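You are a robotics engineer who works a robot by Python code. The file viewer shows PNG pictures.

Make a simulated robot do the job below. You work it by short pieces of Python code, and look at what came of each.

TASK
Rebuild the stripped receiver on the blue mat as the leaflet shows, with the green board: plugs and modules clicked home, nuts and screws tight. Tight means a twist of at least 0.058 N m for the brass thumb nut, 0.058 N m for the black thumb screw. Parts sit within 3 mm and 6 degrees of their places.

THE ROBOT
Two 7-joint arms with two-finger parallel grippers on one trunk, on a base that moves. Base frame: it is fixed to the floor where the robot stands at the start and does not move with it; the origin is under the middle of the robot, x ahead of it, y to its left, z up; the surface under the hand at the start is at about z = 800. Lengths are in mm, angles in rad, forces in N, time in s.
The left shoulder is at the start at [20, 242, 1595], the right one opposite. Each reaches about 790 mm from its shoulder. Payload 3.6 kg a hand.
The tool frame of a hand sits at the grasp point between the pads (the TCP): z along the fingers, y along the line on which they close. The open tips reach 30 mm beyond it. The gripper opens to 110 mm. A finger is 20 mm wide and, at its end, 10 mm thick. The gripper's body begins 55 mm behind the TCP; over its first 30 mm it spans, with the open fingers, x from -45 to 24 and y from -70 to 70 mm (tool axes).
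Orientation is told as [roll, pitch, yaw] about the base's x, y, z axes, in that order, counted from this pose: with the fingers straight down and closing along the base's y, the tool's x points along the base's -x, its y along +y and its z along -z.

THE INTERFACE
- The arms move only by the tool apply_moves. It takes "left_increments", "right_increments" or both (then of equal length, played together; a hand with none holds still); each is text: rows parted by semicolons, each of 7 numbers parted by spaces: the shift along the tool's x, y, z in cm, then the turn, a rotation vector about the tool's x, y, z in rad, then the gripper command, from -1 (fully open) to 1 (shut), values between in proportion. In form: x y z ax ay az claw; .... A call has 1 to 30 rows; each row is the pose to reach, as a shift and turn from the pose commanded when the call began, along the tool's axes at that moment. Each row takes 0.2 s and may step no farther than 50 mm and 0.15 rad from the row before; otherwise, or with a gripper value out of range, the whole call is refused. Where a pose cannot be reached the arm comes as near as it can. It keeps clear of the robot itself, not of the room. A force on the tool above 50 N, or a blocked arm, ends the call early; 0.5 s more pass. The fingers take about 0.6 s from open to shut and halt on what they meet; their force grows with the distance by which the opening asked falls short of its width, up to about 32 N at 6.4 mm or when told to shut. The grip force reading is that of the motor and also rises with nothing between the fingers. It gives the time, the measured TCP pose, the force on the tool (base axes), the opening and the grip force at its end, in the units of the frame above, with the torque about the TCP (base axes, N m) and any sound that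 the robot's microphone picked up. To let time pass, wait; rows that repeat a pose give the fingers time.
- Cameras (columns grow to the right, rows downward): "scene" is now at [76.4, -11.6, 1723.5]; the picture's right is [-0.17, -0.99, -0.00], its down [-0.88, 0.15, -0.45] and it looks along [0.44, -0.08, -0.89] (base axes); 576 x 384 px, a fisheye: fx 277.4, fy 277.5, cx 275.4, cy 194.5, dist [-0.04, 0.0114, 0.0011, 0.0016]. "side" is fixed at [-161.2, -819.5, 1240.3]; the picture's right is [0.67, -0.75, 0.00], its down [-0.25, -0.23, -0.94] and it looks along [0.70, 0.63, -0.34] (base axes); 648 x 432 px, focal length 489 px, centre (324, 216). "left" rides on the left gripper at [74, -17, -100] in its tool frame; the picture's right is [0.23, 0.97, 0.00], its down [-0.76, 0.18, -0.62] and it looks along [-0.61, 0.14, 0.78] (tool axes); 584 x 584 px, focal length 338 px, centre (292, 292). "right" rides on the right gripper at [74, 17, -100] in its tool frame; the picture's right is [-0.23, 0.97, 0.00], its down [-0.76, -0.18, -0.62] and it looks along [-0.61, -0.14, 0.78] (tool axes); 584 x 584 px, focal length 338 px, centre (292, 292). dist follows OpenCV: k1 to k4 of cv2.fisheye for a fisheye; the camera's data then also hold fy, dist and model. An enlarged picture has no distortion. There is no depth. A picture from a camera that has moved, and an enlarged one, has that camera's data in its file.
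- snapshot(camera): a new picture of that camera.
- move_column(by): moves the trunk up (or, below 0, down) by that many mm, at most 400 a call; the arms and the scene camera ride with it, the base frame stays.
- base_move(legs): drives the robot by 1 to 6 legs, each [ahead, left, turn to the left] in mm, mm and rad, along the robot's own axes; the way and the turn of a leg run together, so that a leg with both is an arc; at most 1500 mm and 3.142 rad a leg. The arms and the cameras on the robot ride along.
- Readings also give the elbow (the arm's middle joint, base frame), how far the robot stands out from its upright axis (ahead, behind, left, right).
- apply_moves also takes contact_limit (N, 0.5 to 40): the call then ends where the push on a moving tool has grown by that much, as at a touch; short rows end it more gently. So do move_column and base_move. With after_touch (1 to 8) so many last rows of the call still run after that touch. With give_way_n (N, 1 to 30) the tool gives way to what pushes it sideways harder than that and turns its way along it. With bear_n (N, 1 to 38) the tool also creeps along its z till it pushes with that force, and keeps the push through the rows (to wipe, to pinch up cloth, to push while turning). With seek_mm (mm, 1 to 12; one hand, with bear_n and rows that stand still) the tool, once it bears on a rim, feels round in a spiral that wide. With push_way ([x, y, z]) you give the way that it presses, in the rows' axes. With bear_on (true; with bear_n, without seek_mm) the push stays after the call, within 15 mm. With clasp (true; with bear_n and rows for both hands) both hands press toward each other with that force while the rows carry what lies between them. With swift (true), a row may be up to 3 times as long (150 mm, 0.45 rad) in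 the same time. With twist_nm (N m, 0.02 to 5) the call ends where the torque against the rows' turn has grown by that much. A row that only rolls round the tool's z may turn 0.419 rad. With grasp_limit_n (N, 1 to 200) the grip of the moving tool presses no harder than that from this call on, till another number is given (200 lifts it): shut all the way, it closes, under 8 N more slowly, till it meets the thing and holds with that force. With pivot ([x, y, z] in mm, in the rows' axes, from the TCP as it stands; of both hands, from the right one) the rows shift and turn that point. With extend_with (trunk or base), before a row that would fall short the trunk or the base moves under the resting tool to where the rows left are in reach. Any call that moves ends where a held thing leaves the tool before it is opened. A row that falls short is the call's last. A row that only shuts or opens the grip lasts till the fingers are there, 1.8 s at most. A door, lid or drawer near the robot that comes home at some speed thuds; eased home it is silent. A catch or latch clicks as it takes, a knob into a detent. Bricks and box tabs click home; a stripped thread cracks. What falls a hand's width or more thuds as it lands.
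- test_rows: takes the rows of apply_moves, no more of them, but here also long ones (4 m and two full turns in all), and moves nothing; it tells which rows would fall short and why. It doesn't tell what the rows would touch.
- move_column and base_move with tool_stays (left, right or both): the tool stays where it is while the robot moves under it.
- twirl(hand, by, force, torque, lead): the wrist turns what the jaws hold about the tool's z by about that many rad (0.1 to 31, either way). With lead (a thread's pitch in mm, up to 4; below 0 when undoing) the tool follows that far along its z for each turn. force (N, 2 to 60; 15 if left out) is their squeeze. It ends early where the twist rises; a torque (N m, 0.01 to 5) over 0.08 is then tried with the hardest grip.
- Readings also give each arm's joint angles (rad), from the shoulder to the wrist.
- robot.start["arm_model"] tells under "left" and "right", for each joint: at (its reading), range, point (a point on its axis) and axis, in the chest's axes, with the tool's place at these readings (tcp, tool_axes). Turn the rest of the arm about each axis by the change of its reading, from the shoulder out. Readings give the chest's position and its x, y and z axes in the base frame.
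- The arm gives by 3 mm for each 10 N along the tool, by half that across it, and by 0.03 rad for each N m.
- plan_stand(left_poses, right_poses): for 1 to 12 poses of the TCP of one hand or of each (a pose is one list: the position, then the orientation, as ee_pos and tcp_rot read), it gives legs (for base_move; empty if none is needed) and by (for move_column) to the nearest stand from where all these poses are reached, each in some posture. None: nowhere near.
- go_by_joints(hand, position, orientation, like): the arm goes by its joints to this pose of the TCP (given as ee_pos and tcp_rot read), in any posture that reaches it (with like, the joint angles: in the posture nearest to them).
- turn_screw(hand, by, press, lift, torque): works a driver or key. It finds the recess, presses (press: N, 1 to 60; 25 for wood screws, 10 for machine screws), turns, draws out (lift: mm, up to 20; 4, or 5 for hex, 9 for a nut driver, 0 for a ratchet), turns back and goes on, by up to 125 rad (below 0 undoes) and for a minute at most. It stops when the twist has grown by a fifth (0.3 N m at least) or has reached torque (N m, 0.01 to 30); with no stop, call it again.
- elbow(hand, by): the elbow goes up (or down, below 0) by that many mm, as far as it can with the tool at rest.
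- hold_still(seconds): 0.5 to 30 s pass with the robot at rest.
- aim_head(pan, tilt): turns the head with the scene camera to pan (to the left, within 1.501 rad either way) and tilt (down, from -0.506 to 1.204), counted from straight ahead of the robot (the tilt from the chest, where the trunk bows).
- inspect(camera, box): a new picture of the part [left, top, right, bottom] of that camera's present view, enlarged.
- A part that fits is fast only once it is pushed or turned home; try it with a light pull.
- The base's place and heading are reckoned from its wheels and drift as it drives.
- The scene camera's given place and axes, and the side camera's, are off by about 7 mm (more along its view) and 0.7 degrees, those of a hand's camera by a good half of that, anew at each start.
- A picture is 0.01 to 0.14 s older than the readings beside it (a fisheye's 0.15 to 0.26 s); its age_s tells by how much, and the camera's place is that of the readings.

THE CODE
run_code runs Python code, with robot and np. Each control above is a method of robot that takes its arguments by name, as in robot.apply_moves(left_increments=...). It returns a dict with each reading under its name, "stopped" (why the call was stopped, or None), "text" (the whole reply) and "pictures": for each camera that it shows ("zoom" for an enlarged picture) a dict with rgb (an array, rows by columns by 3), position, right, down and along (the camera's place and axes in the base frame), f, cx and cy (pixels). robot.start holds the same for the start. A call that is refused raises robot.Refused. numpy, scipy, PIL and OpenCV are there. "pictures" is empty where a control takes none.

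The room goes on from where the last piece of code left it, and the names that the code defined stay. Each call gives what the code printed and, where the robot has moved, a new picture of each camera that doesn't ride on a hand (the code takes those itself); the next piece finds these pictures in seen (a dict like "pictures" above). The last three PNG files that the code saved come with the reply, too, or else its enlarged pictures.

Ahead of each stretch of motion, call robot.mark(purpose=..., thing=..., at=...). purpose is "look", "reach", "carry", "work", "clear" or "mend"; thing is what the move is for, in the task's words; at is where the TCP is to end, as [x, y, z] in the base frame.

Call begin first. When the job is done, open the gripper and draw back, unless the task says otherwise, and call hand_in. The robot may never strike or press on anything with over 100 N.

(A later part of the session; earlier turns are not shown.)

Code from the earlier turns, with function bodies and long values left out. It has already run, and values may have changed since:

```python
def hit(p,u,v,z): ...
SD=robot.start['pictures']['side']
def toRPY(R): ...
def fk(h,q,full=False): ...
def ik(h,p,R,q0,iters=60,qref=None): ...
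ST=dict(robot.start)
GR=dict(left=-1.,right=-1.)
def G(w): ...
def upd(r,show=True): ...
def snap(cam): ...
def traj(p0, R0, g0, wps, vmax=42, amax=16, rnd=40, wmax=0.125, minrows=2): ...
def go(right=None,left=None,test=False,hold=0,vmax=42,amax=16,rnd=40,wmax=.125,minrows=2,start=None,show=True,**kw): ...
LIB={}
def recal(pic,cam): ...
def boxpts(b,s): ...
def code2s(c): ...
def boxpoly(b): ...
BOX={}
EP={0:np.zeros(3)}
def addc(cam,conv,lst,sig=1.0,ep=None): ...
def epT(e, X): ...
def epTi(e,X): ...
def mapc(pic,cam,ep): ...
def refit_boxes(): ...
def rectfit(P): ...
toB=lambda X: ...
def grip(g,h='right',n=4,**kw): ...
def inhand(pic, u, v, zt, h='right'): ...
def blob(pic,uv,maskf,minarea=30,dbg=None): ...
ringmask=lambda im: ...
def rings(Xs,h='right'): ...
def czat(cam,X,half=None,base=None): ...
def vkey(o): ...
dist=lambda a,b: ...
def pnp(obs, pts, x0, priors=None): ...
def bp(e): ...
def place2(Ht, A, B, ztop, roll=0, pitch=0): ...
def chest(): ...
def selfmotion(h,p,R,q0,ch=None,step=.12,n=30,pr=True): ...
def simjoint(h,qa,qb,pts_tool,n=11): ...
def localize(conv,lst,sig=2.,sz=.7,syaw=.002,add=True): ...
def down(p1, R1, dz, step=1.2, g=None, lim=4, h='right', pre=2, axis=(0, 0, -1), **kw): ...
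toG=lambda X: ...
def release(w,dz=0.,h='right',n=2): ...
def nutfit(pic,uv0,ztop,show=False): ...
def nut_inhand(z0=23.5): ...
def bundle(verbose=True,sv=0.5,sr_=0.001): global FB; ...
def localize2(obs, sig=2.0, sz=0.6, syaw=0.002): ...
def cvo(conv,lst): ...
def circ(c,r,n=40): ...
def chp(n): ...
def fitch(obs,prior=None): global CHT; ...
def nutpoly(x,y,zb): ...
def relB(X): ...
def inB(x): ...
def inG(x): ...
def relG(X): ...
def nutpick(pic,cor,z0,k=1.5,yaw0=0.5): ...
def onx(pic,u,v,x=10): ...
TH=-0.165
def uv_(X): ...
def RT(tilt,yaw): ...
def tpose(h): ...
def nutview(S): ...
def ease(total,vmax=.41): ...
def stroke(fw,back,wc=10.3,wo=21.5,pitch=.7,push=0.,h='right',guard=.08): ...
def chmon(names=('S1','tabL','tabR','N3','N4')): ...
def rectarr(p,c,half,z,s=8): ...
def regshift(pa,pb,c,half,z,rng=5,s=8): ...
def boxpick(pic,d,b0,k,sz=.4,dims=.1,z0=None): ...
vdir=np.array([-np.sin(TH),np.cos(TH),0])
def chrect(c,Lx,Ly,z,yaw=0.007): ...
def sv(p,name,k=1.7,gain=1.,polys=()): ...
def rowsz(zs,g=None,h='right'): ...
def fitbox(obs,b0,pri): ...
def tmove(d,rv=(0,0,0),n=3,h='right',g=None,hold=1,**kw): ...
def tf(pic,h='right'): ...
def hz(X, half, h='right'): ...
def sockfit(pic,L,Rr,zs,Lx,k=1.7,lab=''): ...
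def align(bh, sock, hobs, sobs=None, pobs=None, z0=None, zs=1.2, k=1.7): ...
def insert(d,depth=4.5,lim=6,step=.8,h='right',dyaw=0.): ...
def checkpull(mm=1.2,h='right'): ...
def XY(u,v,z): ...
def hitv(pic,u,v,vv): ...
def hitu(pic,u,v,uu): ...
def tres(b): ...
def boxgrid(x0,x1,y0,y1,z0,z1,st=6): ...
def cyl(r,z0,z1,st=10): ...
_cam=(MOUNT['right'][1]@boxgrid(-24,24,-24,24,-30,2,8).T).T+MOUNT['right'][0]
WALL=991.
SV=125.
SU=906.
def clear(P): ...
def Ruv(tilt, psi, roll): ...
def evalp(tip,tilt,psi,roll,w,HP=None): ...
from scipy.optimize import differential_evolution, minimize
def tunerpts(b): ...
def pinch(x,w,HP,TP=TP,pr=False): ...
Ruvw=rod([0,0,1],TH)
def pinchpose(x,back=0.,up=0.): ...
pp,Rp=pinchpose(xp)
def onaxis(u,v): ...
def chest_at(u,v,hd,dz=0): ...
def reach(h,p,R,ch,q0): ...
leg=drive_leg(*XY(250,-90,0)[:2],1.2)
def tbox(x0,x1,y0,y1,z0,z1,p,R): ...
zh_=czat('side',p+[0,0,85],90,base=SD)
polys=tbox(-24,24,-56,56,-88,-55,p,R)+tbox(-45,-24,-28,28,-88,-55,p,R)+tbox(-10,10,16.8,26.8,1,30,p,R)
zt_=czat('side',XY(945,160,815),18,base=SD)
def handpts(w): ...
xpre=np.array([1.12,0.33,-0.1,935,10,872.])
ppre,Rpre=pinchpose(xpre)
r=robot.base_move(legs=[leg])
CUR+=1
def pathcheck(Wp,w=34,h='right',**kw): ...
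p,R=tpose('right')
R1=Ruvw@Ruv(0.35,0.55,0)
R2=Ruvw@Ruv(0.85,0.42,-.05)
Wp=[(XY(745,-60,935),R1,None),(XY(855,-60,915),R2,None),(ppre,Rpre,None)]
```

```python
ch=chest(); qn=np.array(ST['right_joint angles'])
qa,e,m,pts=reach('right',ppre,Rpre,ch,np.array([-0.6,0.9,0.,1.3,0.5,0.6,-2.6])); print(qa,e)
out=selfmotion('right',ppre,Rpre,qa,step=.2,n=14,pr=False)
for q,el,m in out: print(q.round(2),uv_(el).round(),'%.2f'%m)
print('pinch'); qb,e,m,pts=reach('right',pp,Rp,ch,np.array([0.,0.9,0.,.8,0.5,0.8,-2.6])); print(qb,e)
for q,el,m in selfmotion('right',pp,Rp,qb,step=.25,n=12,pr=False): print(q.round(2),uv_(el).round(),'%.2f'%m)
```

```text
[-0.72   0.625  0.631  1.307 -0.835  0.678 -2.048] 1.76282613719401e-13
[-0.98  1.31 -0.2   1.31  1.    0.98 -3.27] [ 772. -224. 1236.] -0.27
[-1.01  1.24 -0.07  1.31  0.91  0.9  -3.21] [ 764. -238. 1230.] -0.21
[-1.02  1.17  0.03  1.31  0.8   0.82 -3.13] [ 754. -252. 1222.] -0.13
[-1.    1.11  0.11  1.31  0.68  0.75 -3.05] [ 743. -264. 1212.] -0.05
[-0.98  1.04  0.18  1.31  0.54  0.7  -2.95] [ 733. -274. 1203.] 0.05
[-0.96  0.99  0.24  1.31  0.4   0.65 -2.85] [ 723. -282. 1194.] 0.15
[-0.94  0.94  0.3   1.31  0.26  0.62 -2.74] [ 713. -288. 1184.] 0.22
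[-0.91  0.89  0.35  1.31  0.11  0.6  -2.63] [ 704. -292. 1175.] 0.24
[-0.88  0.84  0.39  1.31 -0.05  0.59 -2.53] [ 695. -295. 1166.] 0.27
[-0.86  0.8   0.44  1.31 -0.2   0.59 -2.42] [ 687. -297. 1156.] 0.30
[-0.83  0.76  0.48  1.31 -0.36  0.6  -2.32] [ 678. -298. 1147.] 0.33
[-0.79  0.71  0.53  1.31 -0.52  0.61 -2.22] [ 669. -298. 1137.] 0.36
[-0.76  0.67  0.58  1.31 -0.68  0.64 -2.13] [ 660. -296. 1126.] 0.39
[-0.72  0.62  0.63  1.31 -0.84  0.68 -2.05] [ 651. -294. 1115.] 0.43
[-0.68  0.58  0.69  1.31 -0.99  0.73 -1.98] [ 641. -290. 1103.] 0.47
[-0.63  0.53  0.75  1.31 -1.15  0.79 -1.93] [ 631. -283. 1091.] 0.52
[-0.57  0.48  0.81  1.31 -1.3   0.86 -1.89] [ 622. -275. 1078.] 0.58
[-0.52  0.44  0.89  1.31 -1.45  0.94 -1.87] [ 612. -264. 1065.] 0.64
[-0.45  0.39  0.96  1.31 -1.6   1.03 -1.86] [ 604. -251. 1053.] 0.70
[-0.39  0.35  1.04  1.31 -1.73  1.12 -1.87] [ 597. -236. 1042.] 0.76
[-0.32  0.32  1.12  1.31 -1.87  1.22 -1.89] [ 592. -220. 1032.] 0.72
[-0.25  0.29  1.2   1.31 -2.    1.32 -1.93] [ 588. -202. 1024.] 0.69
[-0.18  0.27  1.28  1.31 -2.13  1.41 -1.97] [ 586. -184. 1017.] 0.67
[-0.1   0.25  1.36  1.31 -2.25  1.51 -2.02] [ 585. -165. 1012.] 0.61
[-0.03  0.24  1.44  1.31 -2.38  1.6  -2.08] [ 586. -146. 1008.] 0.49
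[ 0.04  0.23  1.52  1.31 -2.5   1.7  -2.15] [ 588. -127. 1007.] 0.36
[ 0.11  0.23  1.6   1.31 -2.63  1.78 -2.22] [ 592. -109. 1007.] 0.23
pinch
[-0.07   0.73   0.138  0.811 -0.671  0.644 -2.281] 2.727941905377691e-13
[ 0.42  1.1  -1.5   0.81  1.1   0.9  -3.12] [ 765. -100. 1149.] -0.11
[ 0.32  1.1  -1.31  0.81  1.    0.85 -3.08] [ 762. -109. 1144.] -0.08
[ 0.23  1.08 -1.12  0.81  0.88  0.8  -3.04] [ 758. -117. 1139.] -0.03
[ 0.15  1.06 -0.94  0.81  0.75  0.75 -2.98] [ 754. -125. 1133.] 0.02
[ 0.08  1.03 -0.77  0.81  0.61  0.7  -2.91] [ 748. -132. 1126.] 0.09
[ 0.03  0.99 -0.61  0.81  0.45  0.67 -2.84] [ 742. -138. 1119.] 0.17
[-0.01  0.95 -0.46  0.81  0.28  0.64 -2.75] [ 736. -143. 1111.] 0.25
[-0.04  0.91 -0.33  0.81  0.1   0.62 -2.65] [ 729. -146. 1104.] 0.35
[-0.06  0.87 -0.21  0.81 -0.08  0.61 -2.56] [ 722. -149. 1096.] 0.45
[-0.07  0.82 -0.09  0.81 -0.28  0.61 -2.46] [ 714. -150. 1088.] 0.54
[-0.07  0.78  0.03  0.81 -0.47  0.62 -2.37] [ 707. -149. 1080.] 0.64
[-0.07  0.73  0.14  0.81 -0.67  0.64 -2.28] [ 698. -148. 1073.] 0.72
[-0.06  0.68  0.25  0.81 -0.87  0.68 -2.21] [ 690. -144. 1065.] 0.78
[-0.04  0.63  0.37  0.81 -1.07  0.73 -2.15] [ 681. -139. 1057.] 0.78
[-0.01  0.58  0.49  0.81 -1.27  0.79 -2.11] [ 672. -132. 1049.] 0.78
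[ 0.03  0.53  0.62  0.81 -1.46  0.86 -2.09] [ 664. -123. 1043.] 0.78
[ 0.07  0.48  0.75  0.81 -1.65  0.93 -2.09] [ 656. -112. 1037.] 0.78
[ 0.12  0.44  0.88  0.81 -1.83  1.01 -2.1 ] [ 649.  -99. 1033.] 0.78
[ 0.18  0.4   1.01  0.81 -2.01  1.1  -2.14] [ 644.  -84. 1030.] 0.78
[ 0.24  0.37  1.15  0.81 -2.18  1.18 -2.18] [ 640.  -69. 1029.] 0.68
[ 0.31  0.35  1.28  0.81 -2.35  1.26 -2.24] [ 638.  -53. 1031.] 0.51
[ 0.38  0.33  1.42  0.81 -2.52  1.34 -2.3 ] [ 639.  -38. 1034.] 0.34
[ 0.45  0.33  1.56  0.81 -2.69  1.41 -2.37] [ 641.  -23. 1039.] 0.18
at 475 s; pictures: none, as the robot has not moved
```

```python
def jcheck(q0,q1,w=34,h='right',n=12):
    c,A=chest(); HP=handpts(w); Ri=Ruvw.T
    for t in np.linspace(0,1,n+1):
        q=q0+(q1-q0)*t; pc,Rc,pts,_=fk(h,q,True); pp_=A@pc+c; RR=A@Rc; o={}
        for n_,P in HP.items():
            for k_,cl in clear((P@RR.T+pp_)@Ri.T).items():
                if k_ not in o or cl<o[k_][0]: o[k_]=(round(float(cl)),n_)
        print('%.2f'%t,uv_(pp_),'wrist',uv_(A@pts[5]+c).round(),o)
qt=np.array([-0.86,0.8,0.44,1.31,-0.2,0.59,-2.42]); jcheck(qn,qt)
print(); jcheck(qn,np.array([-0.96,0.99,0.24,1.31,0.4,0.65,-2.85]))
```

```text
0.00 [683.9  36.6 935.7] wrist [ 684.   37. 1126.] {'wall': (205, 'cam'), 'table': (102, 'finger'), 'strut': (-4, 'cam'), 'leaf': (60, 'finger')}
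0.08 [709.   51.  919.3] wrist [ 703.   33. 1108.] {'wall': (178, 'cam'), 'table': (85, 'finger'), 'strut': (1, 'cam'), 'leaf': (29, 'finger')}
0.17 [739.1  63.  905.6] wrist [ 723.   26. 1091.] {'wall': (152, 'cam'), 'table': (68, 'finger'), 'strut': (8, 'cam'), 'leaf': (0, 'finger')}
0.25 [772.4  71.6 895.2] wrist [ 742.   17. 1074.] {'wall': (126, 'cam'), 'table': (57, 'finger'), 'strut': (13, 'body'), 'leaf': (0, 'finger')}
0.33 [806.8  76.  888.5] wrist [ 761.    4. 1058.] {'wall': (102, 'cam'), 'table': (49, 'finger'), 'strut': (12, 'finger'), 'leaf': (0, 'finger')}
0.42 [840.   76.2 885.2] wrist [ 779.  -10. 1043.] {'wall': (82, 'cam'), 'table': (47, 'finger'), 'strut': (10, 'finger'), 'leaf': (0, 'finger')}
0.50 [869.9  72.4 884.8] wrist [ 796.  -28. 1028.] {'wall': (65, 'cam'), 'table': (48, 'finger'), 'strut': (13, 'finger'), 'leaf': (0, 'body')}
0.58 [895.   65.2 886.4] wrist [ 812.  -48. 1015.] {'wall': (52, 'cam'), 'table': (53, 'finger'), 'strut': (21, 'finger'), 'leaf': (0, 'body')}
0.67 [914.1  54.9 888.6] wrist [ 827.  -70. 1002.] {'wall': (38, 'finger'), 'table': (59, 'finger'), 'strut': (39, 'finger'), 'leaf': (14, 'body')}
0.75 [926.5  41.8 890.5] wrist [840. -94. 992.] {'wall': (25, 'finger'), 'table': (63, 'finger'), 'strut': (56, 'finger'), 'leaf': (36, 'body')}
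0.83 [932.4  25.8 890.9] wrist [ 852. -120.  982.] {'wall': (20, 'finger'), 'table': (66, 'finger'), 'strut': (70, 'finger'), 'leaf': (56, 'body')}
0.92 [932.    6.9 889.5] wrist [ 863. -148.  975.] {'wall': (22, 'finger'), 'table': (65, 'finger'), 'strut': (86, 'finger'), 'leaf': (73, 'body')}
1.00 [926.  -15.5 886.3] wrist [ 871. -178.  969.] {'wall': (27, 'body'), 'table': (61, 'finger'), 'strut': (106, 'finger'), 'leaf': (95, 'body')}

0.00 [683.9  36.6 935.7] wrist [ 684.   37. 1126.] {'wall': (205, 'cam'), 'table': (102, 'finger'), 'strut': (-4, 'cam'), 'leaf': (60, 'finger')}
0.08 [696.7  45.5 916. ] wrist [ 701.   32. 1106.] {'wall': (187, 'cam'), 'table': (81, 'finger'), 'strut': (0, 'cam'), 'leaf': (38, 'cam')}
0.17 [714.6  53.8 897.9] wrist [ 718.   25. 1086.] {'wall': (167, 'cam'), 'table': (61, 'finger'), 'strut': (5, 'cam'), 'leaf': (13, 'cam')}
0.25 [736.8  60.2 882. ] wrist [ 735.   15. 1066.] {'wall': (147, 'cam'), 'table': (43, 'finger'), 'strut': (12, 'cam'), 'leaf': (0, 'finger')}
0.33 [762.2  63.8 868.9] wrist [ 752.    2. 1048.] {'wall': (126, 'cam'), 'table': (29, 'finger'), 'strut': (21, 'cam'), 'leaf': (0, 'finger')}
0.42 [789.4  64.3 859.2] wrist [ 769.  -13. 1031.] {'wall': (106, 'cam'), 'table': (19, 'finger'), 'strut': (24, 'finger'), 'leaf': (0, 'finger')}
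0.50 [817.   61.5 853.1] wrist [ 785.  -31. 1016.] {'wall': (88, 'cam'), 'table': (13, 'finger'), 'strut': (26, 'finger'), 'leaf': (0, 'finger')}
0.58 [843.5  55.5 850.8] wrist [ 801.  -51. 1002.] {'wall': (73, 'cam'), 'table': (12, 'finger'), 'strut': (31, 'finger'), 'leaf': (0, 'body')}
0.67 [867.6  46.5 852.1] wrist [816. -73. 991.] {'wall': (61, 'cam'), 'table': (15, 'finger'), 'strut': (40, 'finger'), 'leaf': (8, 'body')}
0.75 [888.3  34.8 856.7] wrist [831. -97. 981.] {'wall': (52, 'cam'), 'table': (24, 'finger'), 'strut': (51, 'finger'), 'leaf': (31, 'body')}
0.83 [904.9  20.8 864. ] wrist [ 845. -122.  974.] {'wall': (47, 'cam'), 'table': (35, 'finger'), 'strut': (65, 'finger'), 'leaf': (52, 'body')}
0.92 [917.2   4.6 873.6] wrist [ 858. -148.  970.] {'wall': (35, 'body'), 'table': (48, 'finger'), 'strut': (83, 'finger'), 'leaf': (72, 'body')}
1.00 [925.3 -13.5 885. ] wrist [ 871. -176.  968.] {'wall': (27, 'body'), 'table': (59, 'finger'), 'strut': (104, 'finger'), 'leaf': (93, 'body')}
at 475 s; pictures: none, as the robot has not moved
```

```python
def jmin(q0,q1,w=34,h='right',n=14):
    c,A=chest(); HP=handpts(w); Ri=Ruvw.T; o={}
    for t in np.linspace(0,1,n+1):
        pc,Rc=fk(h,q0+(q1-q0)*t); pp_=A@pc+c; RR=A@Rc
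        for n_,P in HP.items():
            for k_,cl in clear((P@RR.T+pp_)@Ri.T).items():
                if k_ not in o or cl<o[k_][0]: o[k_]=(round(float(cl)),n_)
    return o
for (u,v,z) in [(790,-70,950),(820,-90,950),(850,-100,945),(820,-120,950),(860,-70,940)]:
    for tl in (0.0,0.3):
        R1=Ruvw@Ruv(tl,0.5,0); q1,e,m,pts=reach('right',XY(u,v,z),R1,ch,qn+[-.2,0,0,-.5,0,0,-.3])
        print((u,v,z),tl,q1.round(2),'e%.0f m%.2f'%(e,m),jmin(q1,qt))
```

```text
(790, -70, 950) 0.0 [-1.13  0.79  0.86  2.14  1.6  -1.63 -2.45] e0 m0.02 {'wall': (-15, 'finger'), 'table': (61, 'finger'), 'strut': (95, 'cam'), 'leaf': (17, 'cam')}
(790, -70, 950) 0.3 [-1.13  0.55  0.89  2.21  1.37 -1.3  -2.71] e0 m0.02 {'wall': (3, 'finger'), 'table': (61, 'finger'), 'strut': (106, 'finger'), 'leaf': (55, 'cam')}
(820, -90, 950) 0.0 [-1.09  0.75  0.92  2.03  1.64 -1.67 -2.58] e0 m0.06 {'wall': (-29, 'finger'), 'table': (61, 'finger'), 'strut': (106, 'finger'), 'leaf': (32, 'cam')}
(820, -90, 950) 0.3 [-1.13  0.55  0.95  2.1   1.46 -1.29 -2.85] e0 m0.02 {'wall': (-11, 'finger'), 'table': (61, 'finger'), 'strut': (106, 'finger'), 'leaf': (67, 'cam')}
(850, -100, 945) 0.0 [-1.02  0.74  0.93  1.91  1.66 -1.72 -2.68] e0 m0.13 {'wall': (-43, 'finger'), 'table': (61, 'finger'), 'strut': (106, 'finger'), 'leaf': (53, 'cam')}
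(850, -100, 945) 0.3 [-1.13  0.6   0.96  1.98  1.52 -1.25 -2.95] e0 m0.02 {'wall': (-24, 'finger'), 'table': (61, 'finger'), 'strut': (106, 'finger'), 'leaf': (74, 'cam')}
(820, -120, 950) 0.0 [-1.13  0.67  0.96  2.03  1.64 -1.66 -2.67] e0 m0.02 {'wall': (-28, 'finger'), 'table': (61, 'finger'), 'strut': (106, 'finger'), 'leaf': (62, 'cam')}
(820, -120, 950) 0.3 [-1.13  0.46  1.    2.09  1.5  -1.32 -2.97] e0 m0.02 {'wall': (-13, 'finger'), 'table': (61, 'finger'), 'strut': (106, 'finger'), 'leaf': (95, 'body')}
(860, -70, 940) 0.0 [-0.92  0.82  0.86  1.85  1.66 -1.74 -2.63] e0 m0.23 {'wall': (-46, 'finger'), 'table': (61, 'finger'), 'strut': (106, 'finger'), 'leaf': (36, 'cam')}
(860, -70, 940) 0.3 [-1.11  0.71  0.91  1.94  1.49 -1.22 -2.87] e0 m0.05 {'wall': (-27, 'finger'), 'table': (61, 'finger'), 'strut': (106, 'finger'), 'leaf': (46, 'cam')}
at 475 s; pictures: none, as the robot has not moved
```

```python
import itertools
HPs={k_:v_[::3] for k_,v_ in handpts(34).items()}; allP=np.vstack(list(HPs.values()))
def jm(q0,q1,n=10):
    c,A=ch; m={}
    for t in np.linspace(0,1,n+1):
        pc,Rc=fk('right',q0+(q1-q0)*t); o=clear((allP@(A@Rc).T+A@pc+c)@Ruvw)
        for k_ in('wall','table','leaf'): m[k_]=min(m.get(k_,1e9),round(float(o[k_])))
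    return m
starts={'now':qn}
for (u,v,z,tl) in [(720,-30,945,.2),(740,-55,945,.3),(760,-60,950,.3)]:
    q1,e,m,_=reach('right',XY(u,v,z),Ruvw@Ruv(tl,0.6,0),ch,qn); starts[(u,v,z,tl)]=q1; print((u,v,z,tl),q1.round(2),round(e),round(m,2))
L=[]
for tu,tv,tz,ps_ in itertools.product((860,885,910),(-30,0),(880,910),(0.35,0.55)):
    pt,Rt=pinchpose([1.12,ps_,-0.1,tu,tv,tz]); qa,e,m,_=reach('right',pt,Rt,ch,np.array([-0.8,0.6,0.6,1.6,-0.6,0.7,-2.1]))
    if e>1: continue
    for q,el,m in selfmotion('right',pt,Rt,qa,step=.4,n=5,pr=False):
        if m<.1 or q[5]<.35: continue
        for sn,q1 in starts.items():
            o=jm(q1,q); L.append((min(o['wall'],o['table']-20,o['leaf']),sn,(tu,tv,tz,ps_),q.round(2),round(m,2),o))
L.sort(key=lambda x:-x[0])
for sn in starts:
    for x in [l for l in L if l[1]==sn][:3]: print(x)
```

```text
(720, -30, 945, 0.2) [-1.13  0.73  0.67  2.4   1.2  -1.44 -2.13] 0 0.02
(740, -55, 945, 0.3) [-1.13  0.52  0.76  2.37  1.17 -1.34 -2.41] 1 0.02
(760, -60, 950, 0.3) [-1.13  0.53  0.82  2.33  1.24 -1.34 -2.47] 0 0.02
(0, 'now', (860, -30, 880, 0.35), array([-0.54,  0.11,  1.1 ,  1.6 , -1.74,  1.13, -1.84]), np.float64(0.51), {'wall': 8, 'table': 73, 'leaf': 0})
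(0, 'now', (860, -30, 880, 0.35), array([-0.68,  0.2 ,  0.95,  1.6 , -1.49,  0.92, -1.83]), np.float64(0.48), {'wall': 22, 'table': 73, 'leaf': 0})
(0, 'now', (860, -30, 880, 0.35), array([-0.8 ,  0.29,  0.82,  1.6 , -1.21,  0.75, -1.89]), np.float64(0.35), {'wall': 38, 'table': 73, 'leaf': 0})
(24, (720, -30, 945, 0.2), (860, -30, 880, 0.35), array([-1.03,  0.56,  0.56,  1.6 , -0.3 ,  0.5 , -2.41]), np.float64(0.12), {'wall': 80, 'table': 73, 'leaf': 24})
(24, (720, -30, 945, 0.2), (885, -30, 880, 0.35), array([-1.01,  0.62,  0.55,  1.52, -0.27,  0.55, -2.42]), np.float64(0.14), {'wall': 61, 'table': 73, 'leaf': 24})
(24, (720, -30, 945, 0.2), (910, -30, 880, 0.35), array([-1.05,  0.77,  0.46,  1.42,  0.06,  0.61, -2.65]), np.float64(0.1), {'wall': 53, 'table': 73, 'leaf': 24})
(57, (740, -55, 945, 0.3), (860, -30, 910, 0.35), array([-1.05,  0.47,  0.69,  1.71, -0.64,  0.5 , -2.08]), np.float64(0.1), {'wall': 65, 'table': 103, 'leaf': 57})
(55, (740, -55, 945, 0.3), (860, -30, 910, 0.55), array([-0.89,  0.24,  0.79,  1.84, -1.34,  0.42, -1.46]), np.float64(0.26), {'wall': 55, 'table': 103, 'leaf': 60})
(53, (740, -55, 945, 0.3), (860, -30, 880, 0.35), array([-0.97,  0.48,  0.63,  1.6 , -0.6 ,  0.54, -2.2 ]), np.float64(0.18), {'wall': 63, 'table': 73, 'leaf': 57})
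(53, (760, -60, 950, 0.3), (860, -30, 880, 0.35), array([-1.03,  0.56,  0.56,  1.6 , -0.3 ,  0.5 , -2.41]), np.float64(0.12), {'wall': 67, 'table': 73, 'leaf': 65})
(53, (760, -60, 950, 0.3), (860, -30, 910, 0.35), array([-1.05,  0.47,  0.69,  1.71, -0.64,  0.5 , -2.08]), np.float64(0.1), {'wall': 53, 'table': 103, 'leaf': 68})
(53, (760, -60, 950, 0.3), (860, 0, 880, 0.35), array([-1.03,  0.65,  0.48,  1.64, -0.02,  0.4 , -2.58]), np.float64(0.12), {'wall': 84, 'table': 73, 'leaf': 57})
at 475 s; pictures: none, as the robot has not moved
```

```python
R1=Ruvw@Ruv(0.27,0.6,0); W1=[(XY(750,-48,945),R1,None)]
go(right=W1,test=True)
tr=None
import io,contextlib
buf=io.StringIO()
with contextlib.redirect_stdout(buf): go(right=W1,test=True)
if 'every row is in reach' in buf.getvalue():
    r=go(right=W1); q1=np.array(ST['right_joint angles']); ch=chest()
    pt,Rt=pinchpose([1.12,0.35,-0.1,865,-25,885]); q2,e,m,_=reach('right',pt,Rt,ch,np.array([-0.97,0.48,0.63,1.6,-0.6,0.54,-2.2]))
    for q,el,m in selfmotion('right',pt,Rt,q2,step=.25,n=5,pr=False): print(q.round(2),'%.2f'%m,jm(q1,q))
```

```text
5 rows: every row is in reach
t 476.6 stop=None
 r p[730.5, -169.0, 943.4] r[0.002, 0.265, -2.335] F[0.9, 0.2, -0.8] T[-0.02, 0.01, 0.01] w33.5 g0.0 q[-0.94  0.44  0.78  2.34  1.26 -1.59 -2.45]
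right joints allow a turn about the tool's z of: [5.76, -0.524]
  r cam-pose [ 731.14 -169.16  944.15] [ 0.003  0.268 -2.334] err [-0.79  1.38 -0.85]
[-0.6   0.17  1.02  1.6  -1.63  1.02 -1.8 ] 0.55 {'wall': 4, 'table': 78, 'leaf': 51}
[-0.68  0.23  0.93  1.6  -1.47  0.89 -1.81] 0.47 {'wall': 11, 'table': 78, 'leaf': 53}
[-0.76  0.29  0.85  1.6  -1.29  0.78 -1.84] 0.39 {'wall': 17, 'table': 78, 'leaf': 55}
[-0.83  0.35  0.77  1.6  -1.11  0.68 -1.9 ] 0.32 {'wall': 24, 'table': 78, 'leaf': 56}
[-0.89  0.41  0.71  1.6  -0.92  0.61 -1.99] 0.26 {'wall': 33, 'table': 78, 'leaf': 57}
[-0.94  0.47  0.66  1.6  -0.72  0.55 -2.1 ] 0.21 {'wall': 43, 'table': 78, 'leaf': 56}
[-0.98  0.52  0.61  1.6  -0.53  0.51 -2.23] 0.17 {'wall': 52, 'table': 78, 'leaf': 55}
[-1.02  0.57  0.57  1.6  -0.33  0.49 -2.36] 0.13 {'wall': 61, 'table': 78, 'leaf': 52}
[-1.06  0.61  0.53  1.6  -0.14  0.48 -2.51] 0.10 {'wall': 71, 'table': 78, 'leaf': 50}
at 477 s; pictures: scene, side
```

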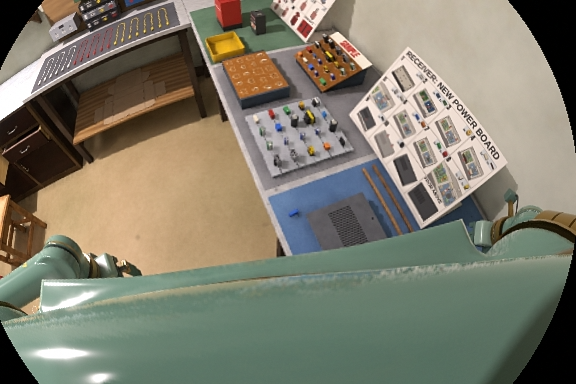

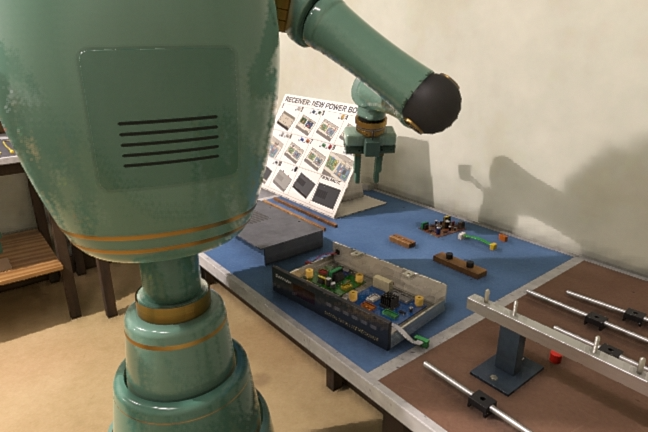

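```python
r=robot.go_by_joints(hand='right',position=[float(x) for x in pt],orientation=[float(x) for x in toRPY(Rt)],like=[-1.0,0.545,0.59,1.6,-0.43,0.5,-2.3]); upd(r)
p,R=tpose('right'); print(uv_(p),uv_(pt),toRPY(R),toRPY(Rt))
pr=mapc(snap('right'),'right',CUR)
def scenepolys(): return boxpoly(BOX['tuner'])+[[XY(SU,SV,803),XY(SU-.273*150,SV,953)],[XY(WALL,60,800.3),XY(WALL,260,800.3)],[XY(914,41,802.5),XY(914,300,802.5)],[XY(SU,SV,803),XY(780,SV,803)]]
sv(pr,'a.png',1.7,1.4,scenepolys())
```

```text
t 479.4 stop=None
 r p[835.9, -190.8, 897.1] r[0.197, 1.111, -1.867] F[0.3, -0.6, 0.0] T[0.0, -0.03, 0.0] w33.5 g0.2 q[-1.    0.53  0.6   1.61 -0.47  0.51 -2.26]
[856.6 -50.8 897.7] [855.7 -50.4 898.1] [ 0.203  1.11  -1.861] [ 0.203  1.11  -1.859]
at 479 s; pictures: scene, side, a.png
```

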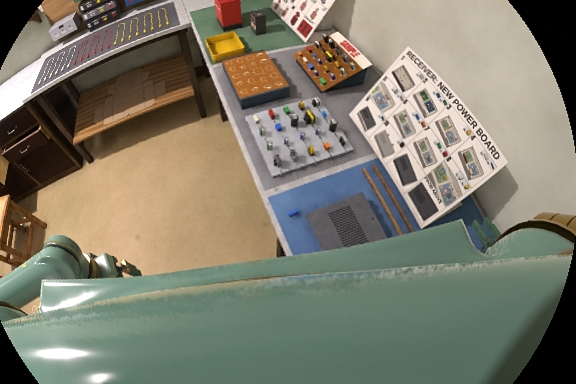

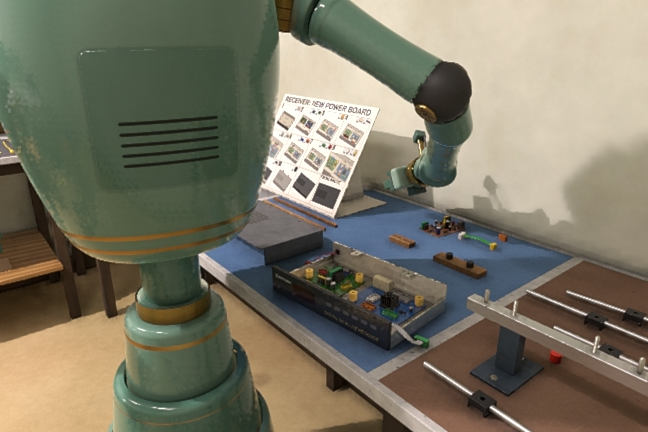

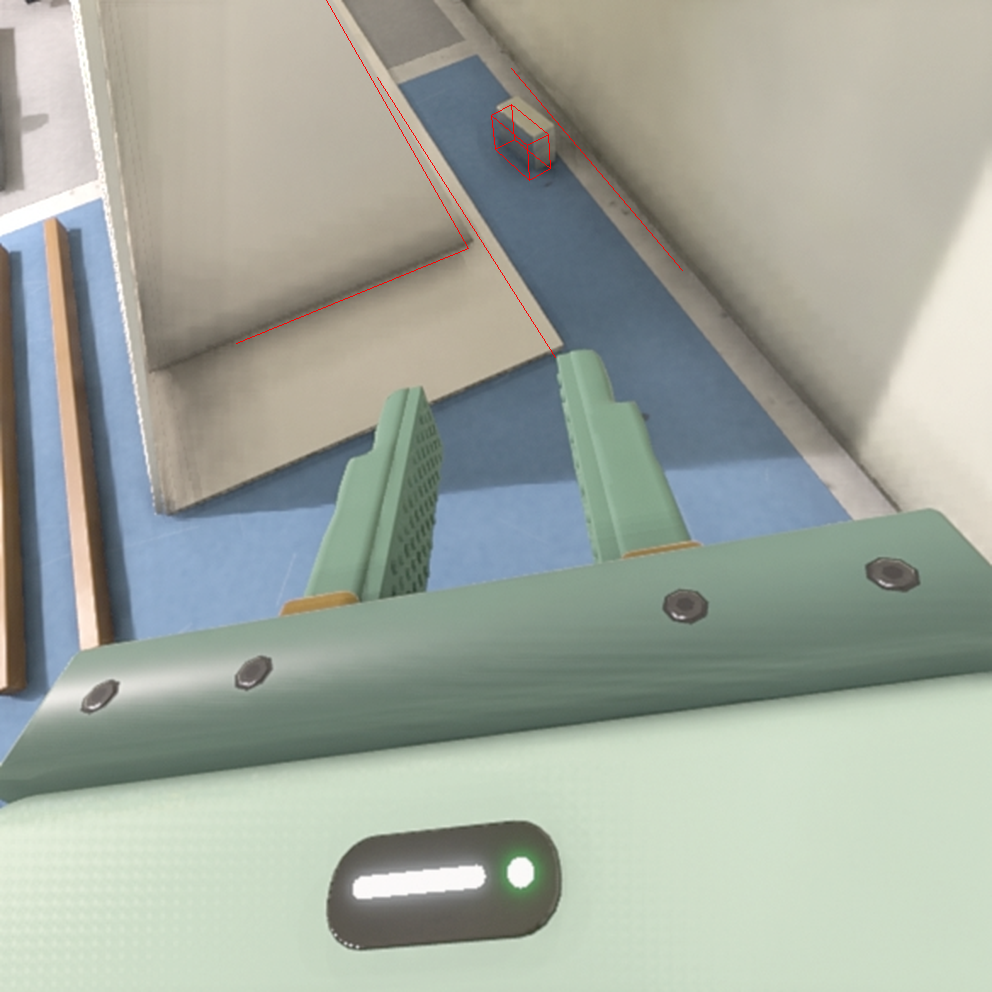

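```python
za=czat('right',XY(962,175,810),40); sv(za,'a.png',1.7,1.5); zb=czat('right',XY(935,120,810),110); sv(zb,'b.png',1.7,1.4)
LIB['t1a']=za; LIB['t1b']=zb
```

```text
at 479 s; pictures: a.png, b.png
```

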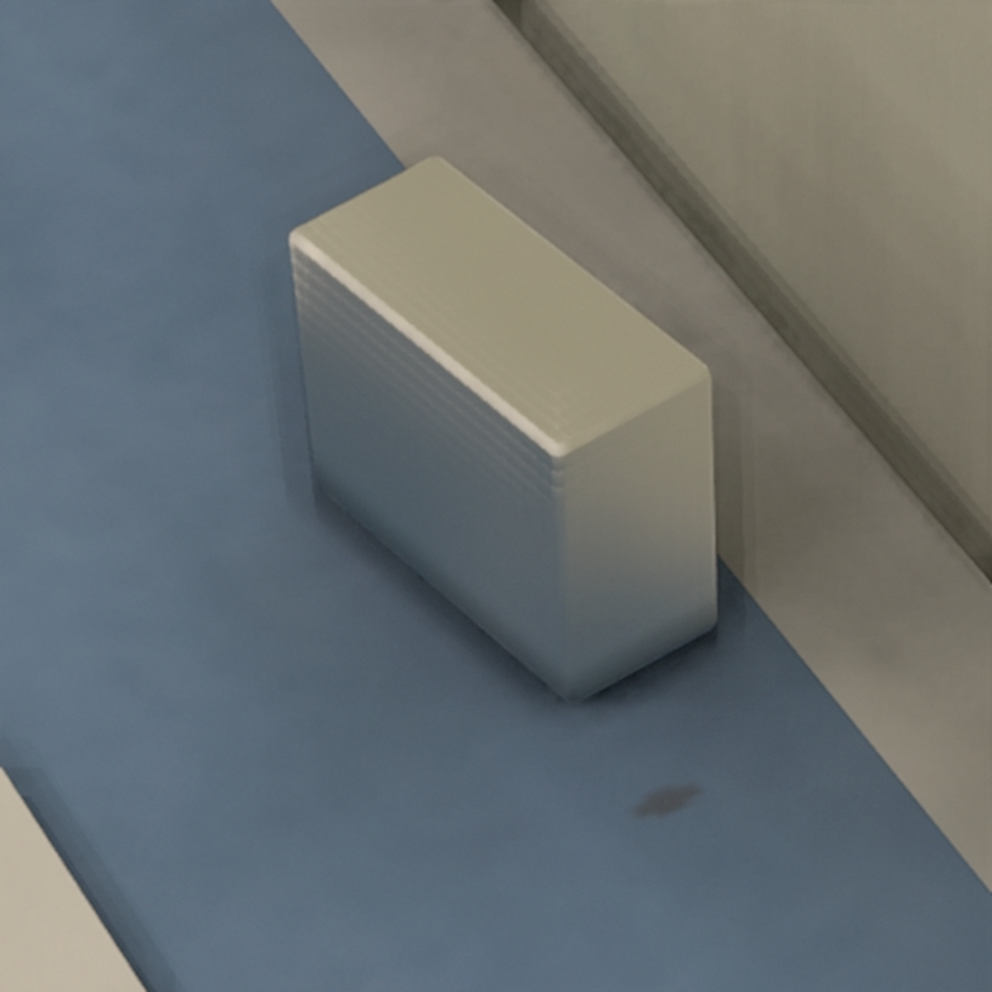

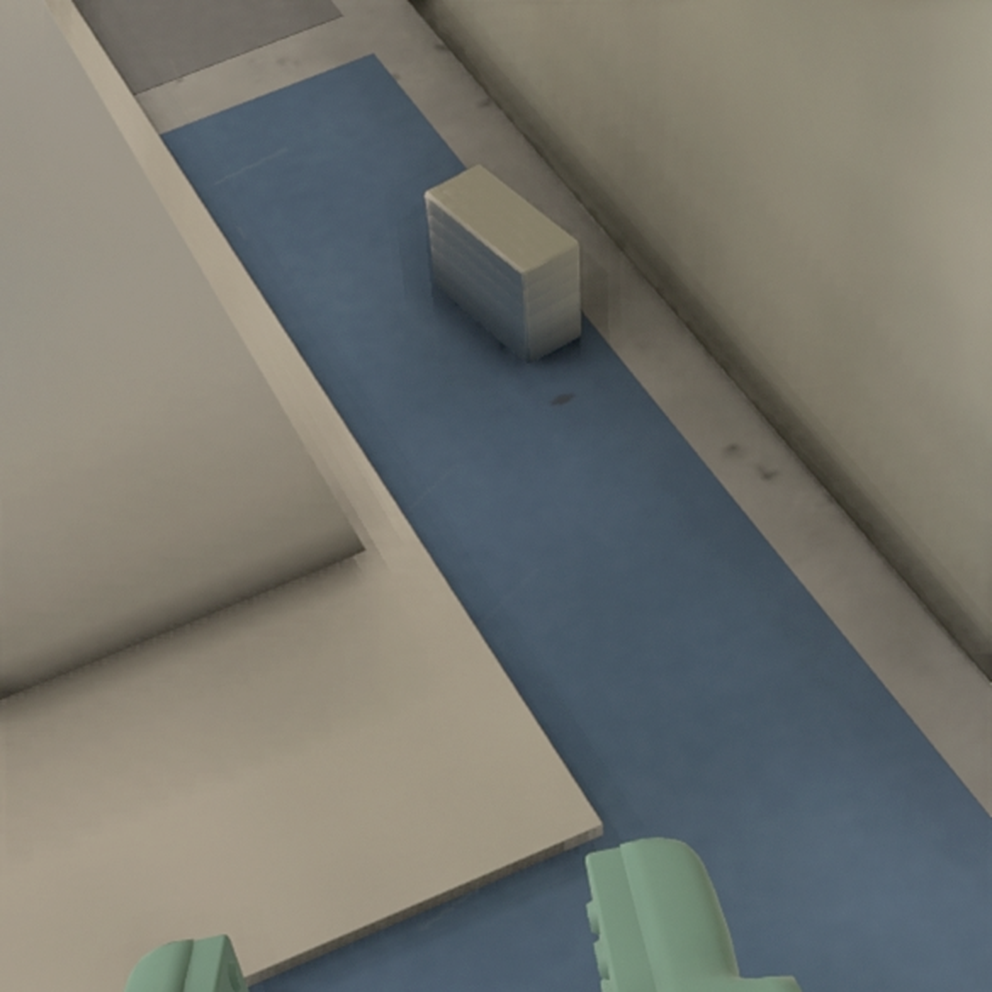

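```python
k=1.7
bt=fitbox([(za,1.7,{'FLT':(287,237),'BLT':(437,152),'BRT':(713,372),'FRT':(561,458),'FRB':(573,704),'BRB':(719,628),'FLB':(314,488)})],BOX['tuner'],{5:(800.8,.3),4:(35,.4)})
print(uv_(np.r_[bt[:2],0]),bt[2]-TH,[(c,uv_(boxpts(bt,code2s(c)))) for c in('FRB','BRB')])
print('wall',uv_(hit(zb,410/k,0,800.3)),uv_(hit(zb,991/k,680/k,800.3)),uv_(hit(za,492/k,0,800.3)),uv_(hit(za,991/k,580/k,800.3)))
print('plate',uv_(hit(zb,603/k,823/k,802.8)),uv_(hit(zb,603/k,834/k,800.8)),uv_(hit(zb,72/k,0,802.8)))
A=hit(zb,365/k,549/k,802.8); B=hit(zb,0,698/k,802.8); print('strut foot',uv_(A),uv_(B),'edge up',uv_(hitv(zb,47/k,0,A@vdir)))
```

```text
box [982.144  20.069   0.005  13.625  35.43  800.841 820.106] res [ 0.1 -0.6 -0.2  1.8  0.3 -0.2 -0.8 -0.9  0.1  1.2  0.2 -0.9  0.4 -0.3  0.1  1.1]
[965.5 181.1   0. ] 0.1700721268325258 [('FRB', array([961.8, 162.5, 800.8])), ('BRB', array([975.2, 164.8, 800.8]))]
wall [996.3 304.1 800.3] [994.9  43.1 800.3] [995.4 249.2 800.3] [995.2 158.9 800.3]
plate [920.5  46.1 802.8] [920.2  45.4 800.8] [922.  354.1 802.8]
strut foot [910.6 128.8 802.8] [834.3 129.  802.8] edge up [880.8 128.8 904.8]
at 479 s; pictures: none, as the robot has not moved
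```

```python
WALL=995.;SV=128.8;SU=910.6;SS=0.292
def clear(P):
    u,v,z=P.T; out={}
    out['wall']=(WALL-u).min()
    out['table']=(z-np.where((u<923)&(v>43),802.9,800.8)).min()
    e=(u-(SU-SS*(z-802.8)))*0.96; dv=np.maximum(np.abs(v-SV-1.5)-1.5,0)
    out['strut']=np.where(e>0,np.hypot(e,dv),np.where(v>SV,np.maximum(e,-(v-SV)),dv)).min()
    n=(u-(732+0.571*(z-804)))*0.868; dv=46-v
    out['leaf']=np.where((n>0),np.hypot(n,np.maximum(dv,0)),np.hypot(np.maximum(dv,0),np.maximum(-n-5,0))).min()
    return out
BOX['tuner']=bt; TBuv=np.array([*(Ruvw.T@np.r_[bt[:2],0])[:2],bt[2]-TH,13.6,35.3,800.9,820.1]); TP=tunerpts(TBuv)
def handpts(w,st=3):
    f=[boxgrid(-10,10,w/2,w/2+10,1,30,st),boxgrid(-10,10,w/2,w/2+15,-55,1,st)]; f=np.vstack(f); f=np.vstack([f,f*[1,-1,1]])
    b_=boxgrid(-24,24,-55.5,55.5,-98,-55,st); b_=b_[np.abs(b_[:,1])>40]
    return {'finger':f[::2],'body':np.vstack([b_,boxgrid(-45,-24,-16,16,-92,-56)]),'cam':_cam,'wrist':np.vstack([cyl(36,-140,-98),cyl(52,-245,-140)])}
res_={}
for ovr,w in ((4,36),(6,36),(6,44),(8,40)):
    HP=handpts(w)
    def cost(x):
        o,gap,ov,_=pinch(x,w,HP,TP); c=min(o['wall'][0],o['strut'][0],o['leaf'][0]-10,o['table'][0]+1,gap+2)
        return -c+3*max(0,ovr-ov)
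    s=differential_evolution(cost,[(.8,1.4),(0.1,.7),(-.35,.35),(952,975),(165,186),(810,826)],seed=1,popsize=8,maxiter=45,polish=False)
    res_[ovr,w]=s.x; print(ovr,w,s.x.round(2),round(-s.fun,1),pinch(s.x,w,HP,TP))
```

```text
4 36 [  1.2    0.33  -0.14 962.29 174.06 818.9 ] 5.0 ({'wall': (5.1, 'body'), 'table': (4.03, 'body'), 'strut': (5.09, 'body'), 'leaf': (62.82, 'wrist')}, np.float64(3.030107379407296), np.float64(4.028465805905164), 0)
6 36 [  1.21   0.33  -0.17 962.67 175.57 817.23] 4.2 ({'wall': (4.26, 'body'), 'table': (3.24, 'body'), 'strut': (4.36, 'body'), 'leaf': (63.77, 'wrist')}, np.float64(2.8076083836396677), np.float64(6.071800359453391), 0)
6 44 [  1.18   0.29  -0.12 959.41 176.17 817.9 ] 4.6 ({'wall': (4.69, 'body'), 'table': (4.59, 'body'), 'strut': (4.68, 'finger'), 'leaf': (64.92, 'wrist')}, np.float64(3.7926020566836627), np.float64(5.962491691182449), 0)
8 40 [  1.17   0.29  -0.12 959.9  176.9  814.78] 3.6 ({'wall': (3.65, 'body'), 'table': (2.92, 'finger'), 'strut': (3.8, 'body'), 'leaf': (65.57, 'wrist')}, np.float64(1.803826158757417), np.float64(8.040757024460735), 0)
at 479 s; pictures: none, as the robot has not moved
```

```python
xp=np.array([1.18,0.30,-0.12,960.5,176.3,816.8]); print(pinch(xp,40,handpts(40),TP))
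def stage(x,back,up,du=0):
    y=x.copy(); y[3]+=-back*np.sin(x[1])+du; y[4]-=back*np.cos(x[1]); y[5]+=up; return pinchpose(y)
pA,RA=stage(xp,45,12); pM,RM=stage(xp,125,38,-6); pp,Rp=pinchpose(xp)
Wp=[(pM,RM,G(40)),(pA,RA,None)]
go(right=Wp+[(pp,Rp,None)],test=True,vmax=30); pathcheck(Wp+[(pp,Rp,None)],w=40,vmax=30)
```

```text
({'wall': (4.28, 'body'), 'table': (3.58, 'body'), 'strut': (4.2, 'body'), 'leaf': (64.76, 'wrist')}, np.float64(2.641822132224398), np.float64(6.6882553862199465), 0)
10 rows: every row is in reach
[861.2 -43.7 895. ] [-0.97  0.54  0.59  1.58 -0.48  0.51 -2.27] e0 elb [ 618. -343. 1151.] {'wall': (97, 'body'), 'table': (71, 'finger'), 'strut': (136, 'finger'), 'leaf': (75, 'finger')}
[873.6 -24.6 887.6] [-0.89  0.58  0.55  1.51 -0.48  0.52 -2.27] e0 elb [ 631. -327. 1139.] {'wall': (84, 'body'), 'table': (64, 'finger'), 'strut': (118, 'finger'), 'leaf': (75, 'finger')}
[888.2  -2.2 878.9] [-0.79  0.63  0.51  1.42 -0.49  0.55 -2.29] e0 elb [ 646. -306. 1126.] {'wall': (69, 'body'), 'table': (55, 'finger'), 'strut': (95, 'finger'), 'leaf': (74, 'body')}
[901.9  20.6 870.2] [-0.69  0.66  0.45  1.32 -0.51  0.58 -2.3 ] e0 elb [ 659. -284. 1114.] {'wall': (55, 'body'), 'table': (45, 'finger'), 'strut': (73, 'finger'), 'leaf': (62, 'body')}
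[914.   44.4 861.6] [-0.58  0.7   0.39  1.23 -0.52  0.59 -2.31] e0 elb [ 671. -260. 1103.] {'wall': (43, 'body'), 'table': (36, 'finger'), 'strut': (49, 'finger'), 'leaf': (58, 'body')}
[924.4  69.1 853.1] [-0.46  0.72  0.32  1.13 -0.53  0.6  -2.31] e0 elb [ 681. -235. 1094.] {'wall': (32, 'body'), 'table': (27, 'finger'), 'strut': (25, 'finger'), 'leaf': (53, 'cam')}
[933.9  94.1 844.7] [-0.33  0.74  0.25  1.03 -0.55  0.61 -2.32] e0 elb [ 689. -207. 1086.] {'wall': (23, 'body'), 'table': (19, 'finger'), 'strut': (10, 'finger'), 'leaf': (58, 'cam')}
[942.7 119.5 836.8] [-0.2   0.74  0.18  0.91 -0.58  0.64 -2.33] e0 elb [ 696. -177. 1080.] {'wall': (14, 'body'), 'table': (11, 'finger'), 'strut': (7, 'finger'), 'leaf': (67, 'wrist')}
[949.7 141.5 830.5] [-0.07  0.74  0.11  0.79 -0.6   0.67 -2.34] e0 elb [ 700. -148. 1076.] {'wall': (7, 'body'), 'table': (6, 'body'), 'strut': (6, 'finger'), 'leaf': (65, 'wrist')}
[952.3 149.8 828.2] [-0.01  0.74  0.09  0.73 -0.62  0.69 -2.36] e0 elb [ 702. -136. 1075.] {'wall': (4, 'body'), 'table': (4, 'body'), 'strut': (4, 'body'), 'leaf': (65, 'wrist')}
at 479 s; pictures: scene, side
```

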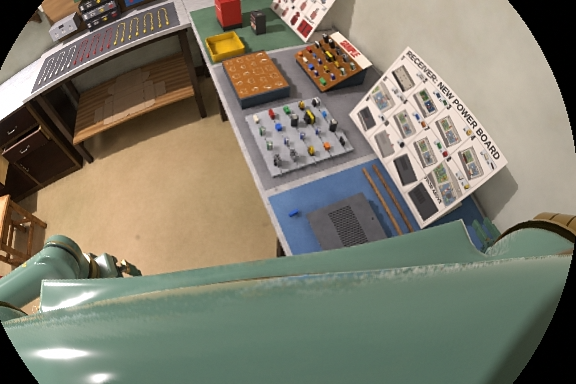

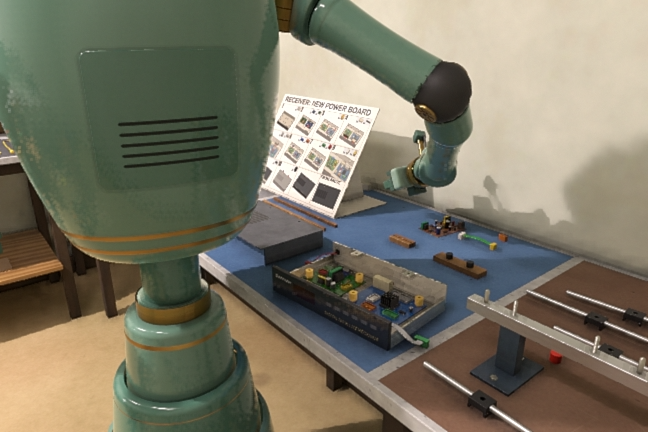

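```python
pA,RA=stage(xp,45,12,4); pM,RM=stage(xp,125,38,2)
robot.mark(purpose='reach',thing='grey tuner module',at=[float(x) for x in pp])
r=go(right=[(pM,RM,G(40)),(pA,RA,None)],vmax=26,amax=9)
pr=mapc(snap('right'),'right',CUR)
def scenepolys(): return boxpoly(BOX['tuner'])+[[XY(SU,SV,802.8),XY(SU-SS*100,SV,902.8)],[XY(WALL,120,800.3),XY(WALL,260,800.3)],[XY(920.7,100,802.8),XY(921.3,260,802.8)]]
sv(pr,'a.png',1.7,1.3,scenepolys())
za=czat('right',XY(968,172,812),75); sv(za,'b.png',1.7,1.4,scenepolys())
sv(czat('side',XY(945,100,840),45,base=SD),'c.png',1.7,1.4)
```

```text
t 481.8 stop=None
 r p[948.0, -47.6, 839.8] r[0.28, 1.165, -1.727] F[0.5, 0.1, -0.1] T[0.05, 0.04, -0.02] w40.3 g0.0 q[-0.25  0.74  0.22  0.95 -0.6   0.65 -2.31]
right joints allow a turn about the tool's z of: [6.109, -0.873]
  r cam-pose [947.88 -49.1  840.11] [ 0.28   1.164 -1.726] err [ 0.14  0.43 -0.11]
at 482 s; pictures: scene, side, a.png, b.png, c.png
```

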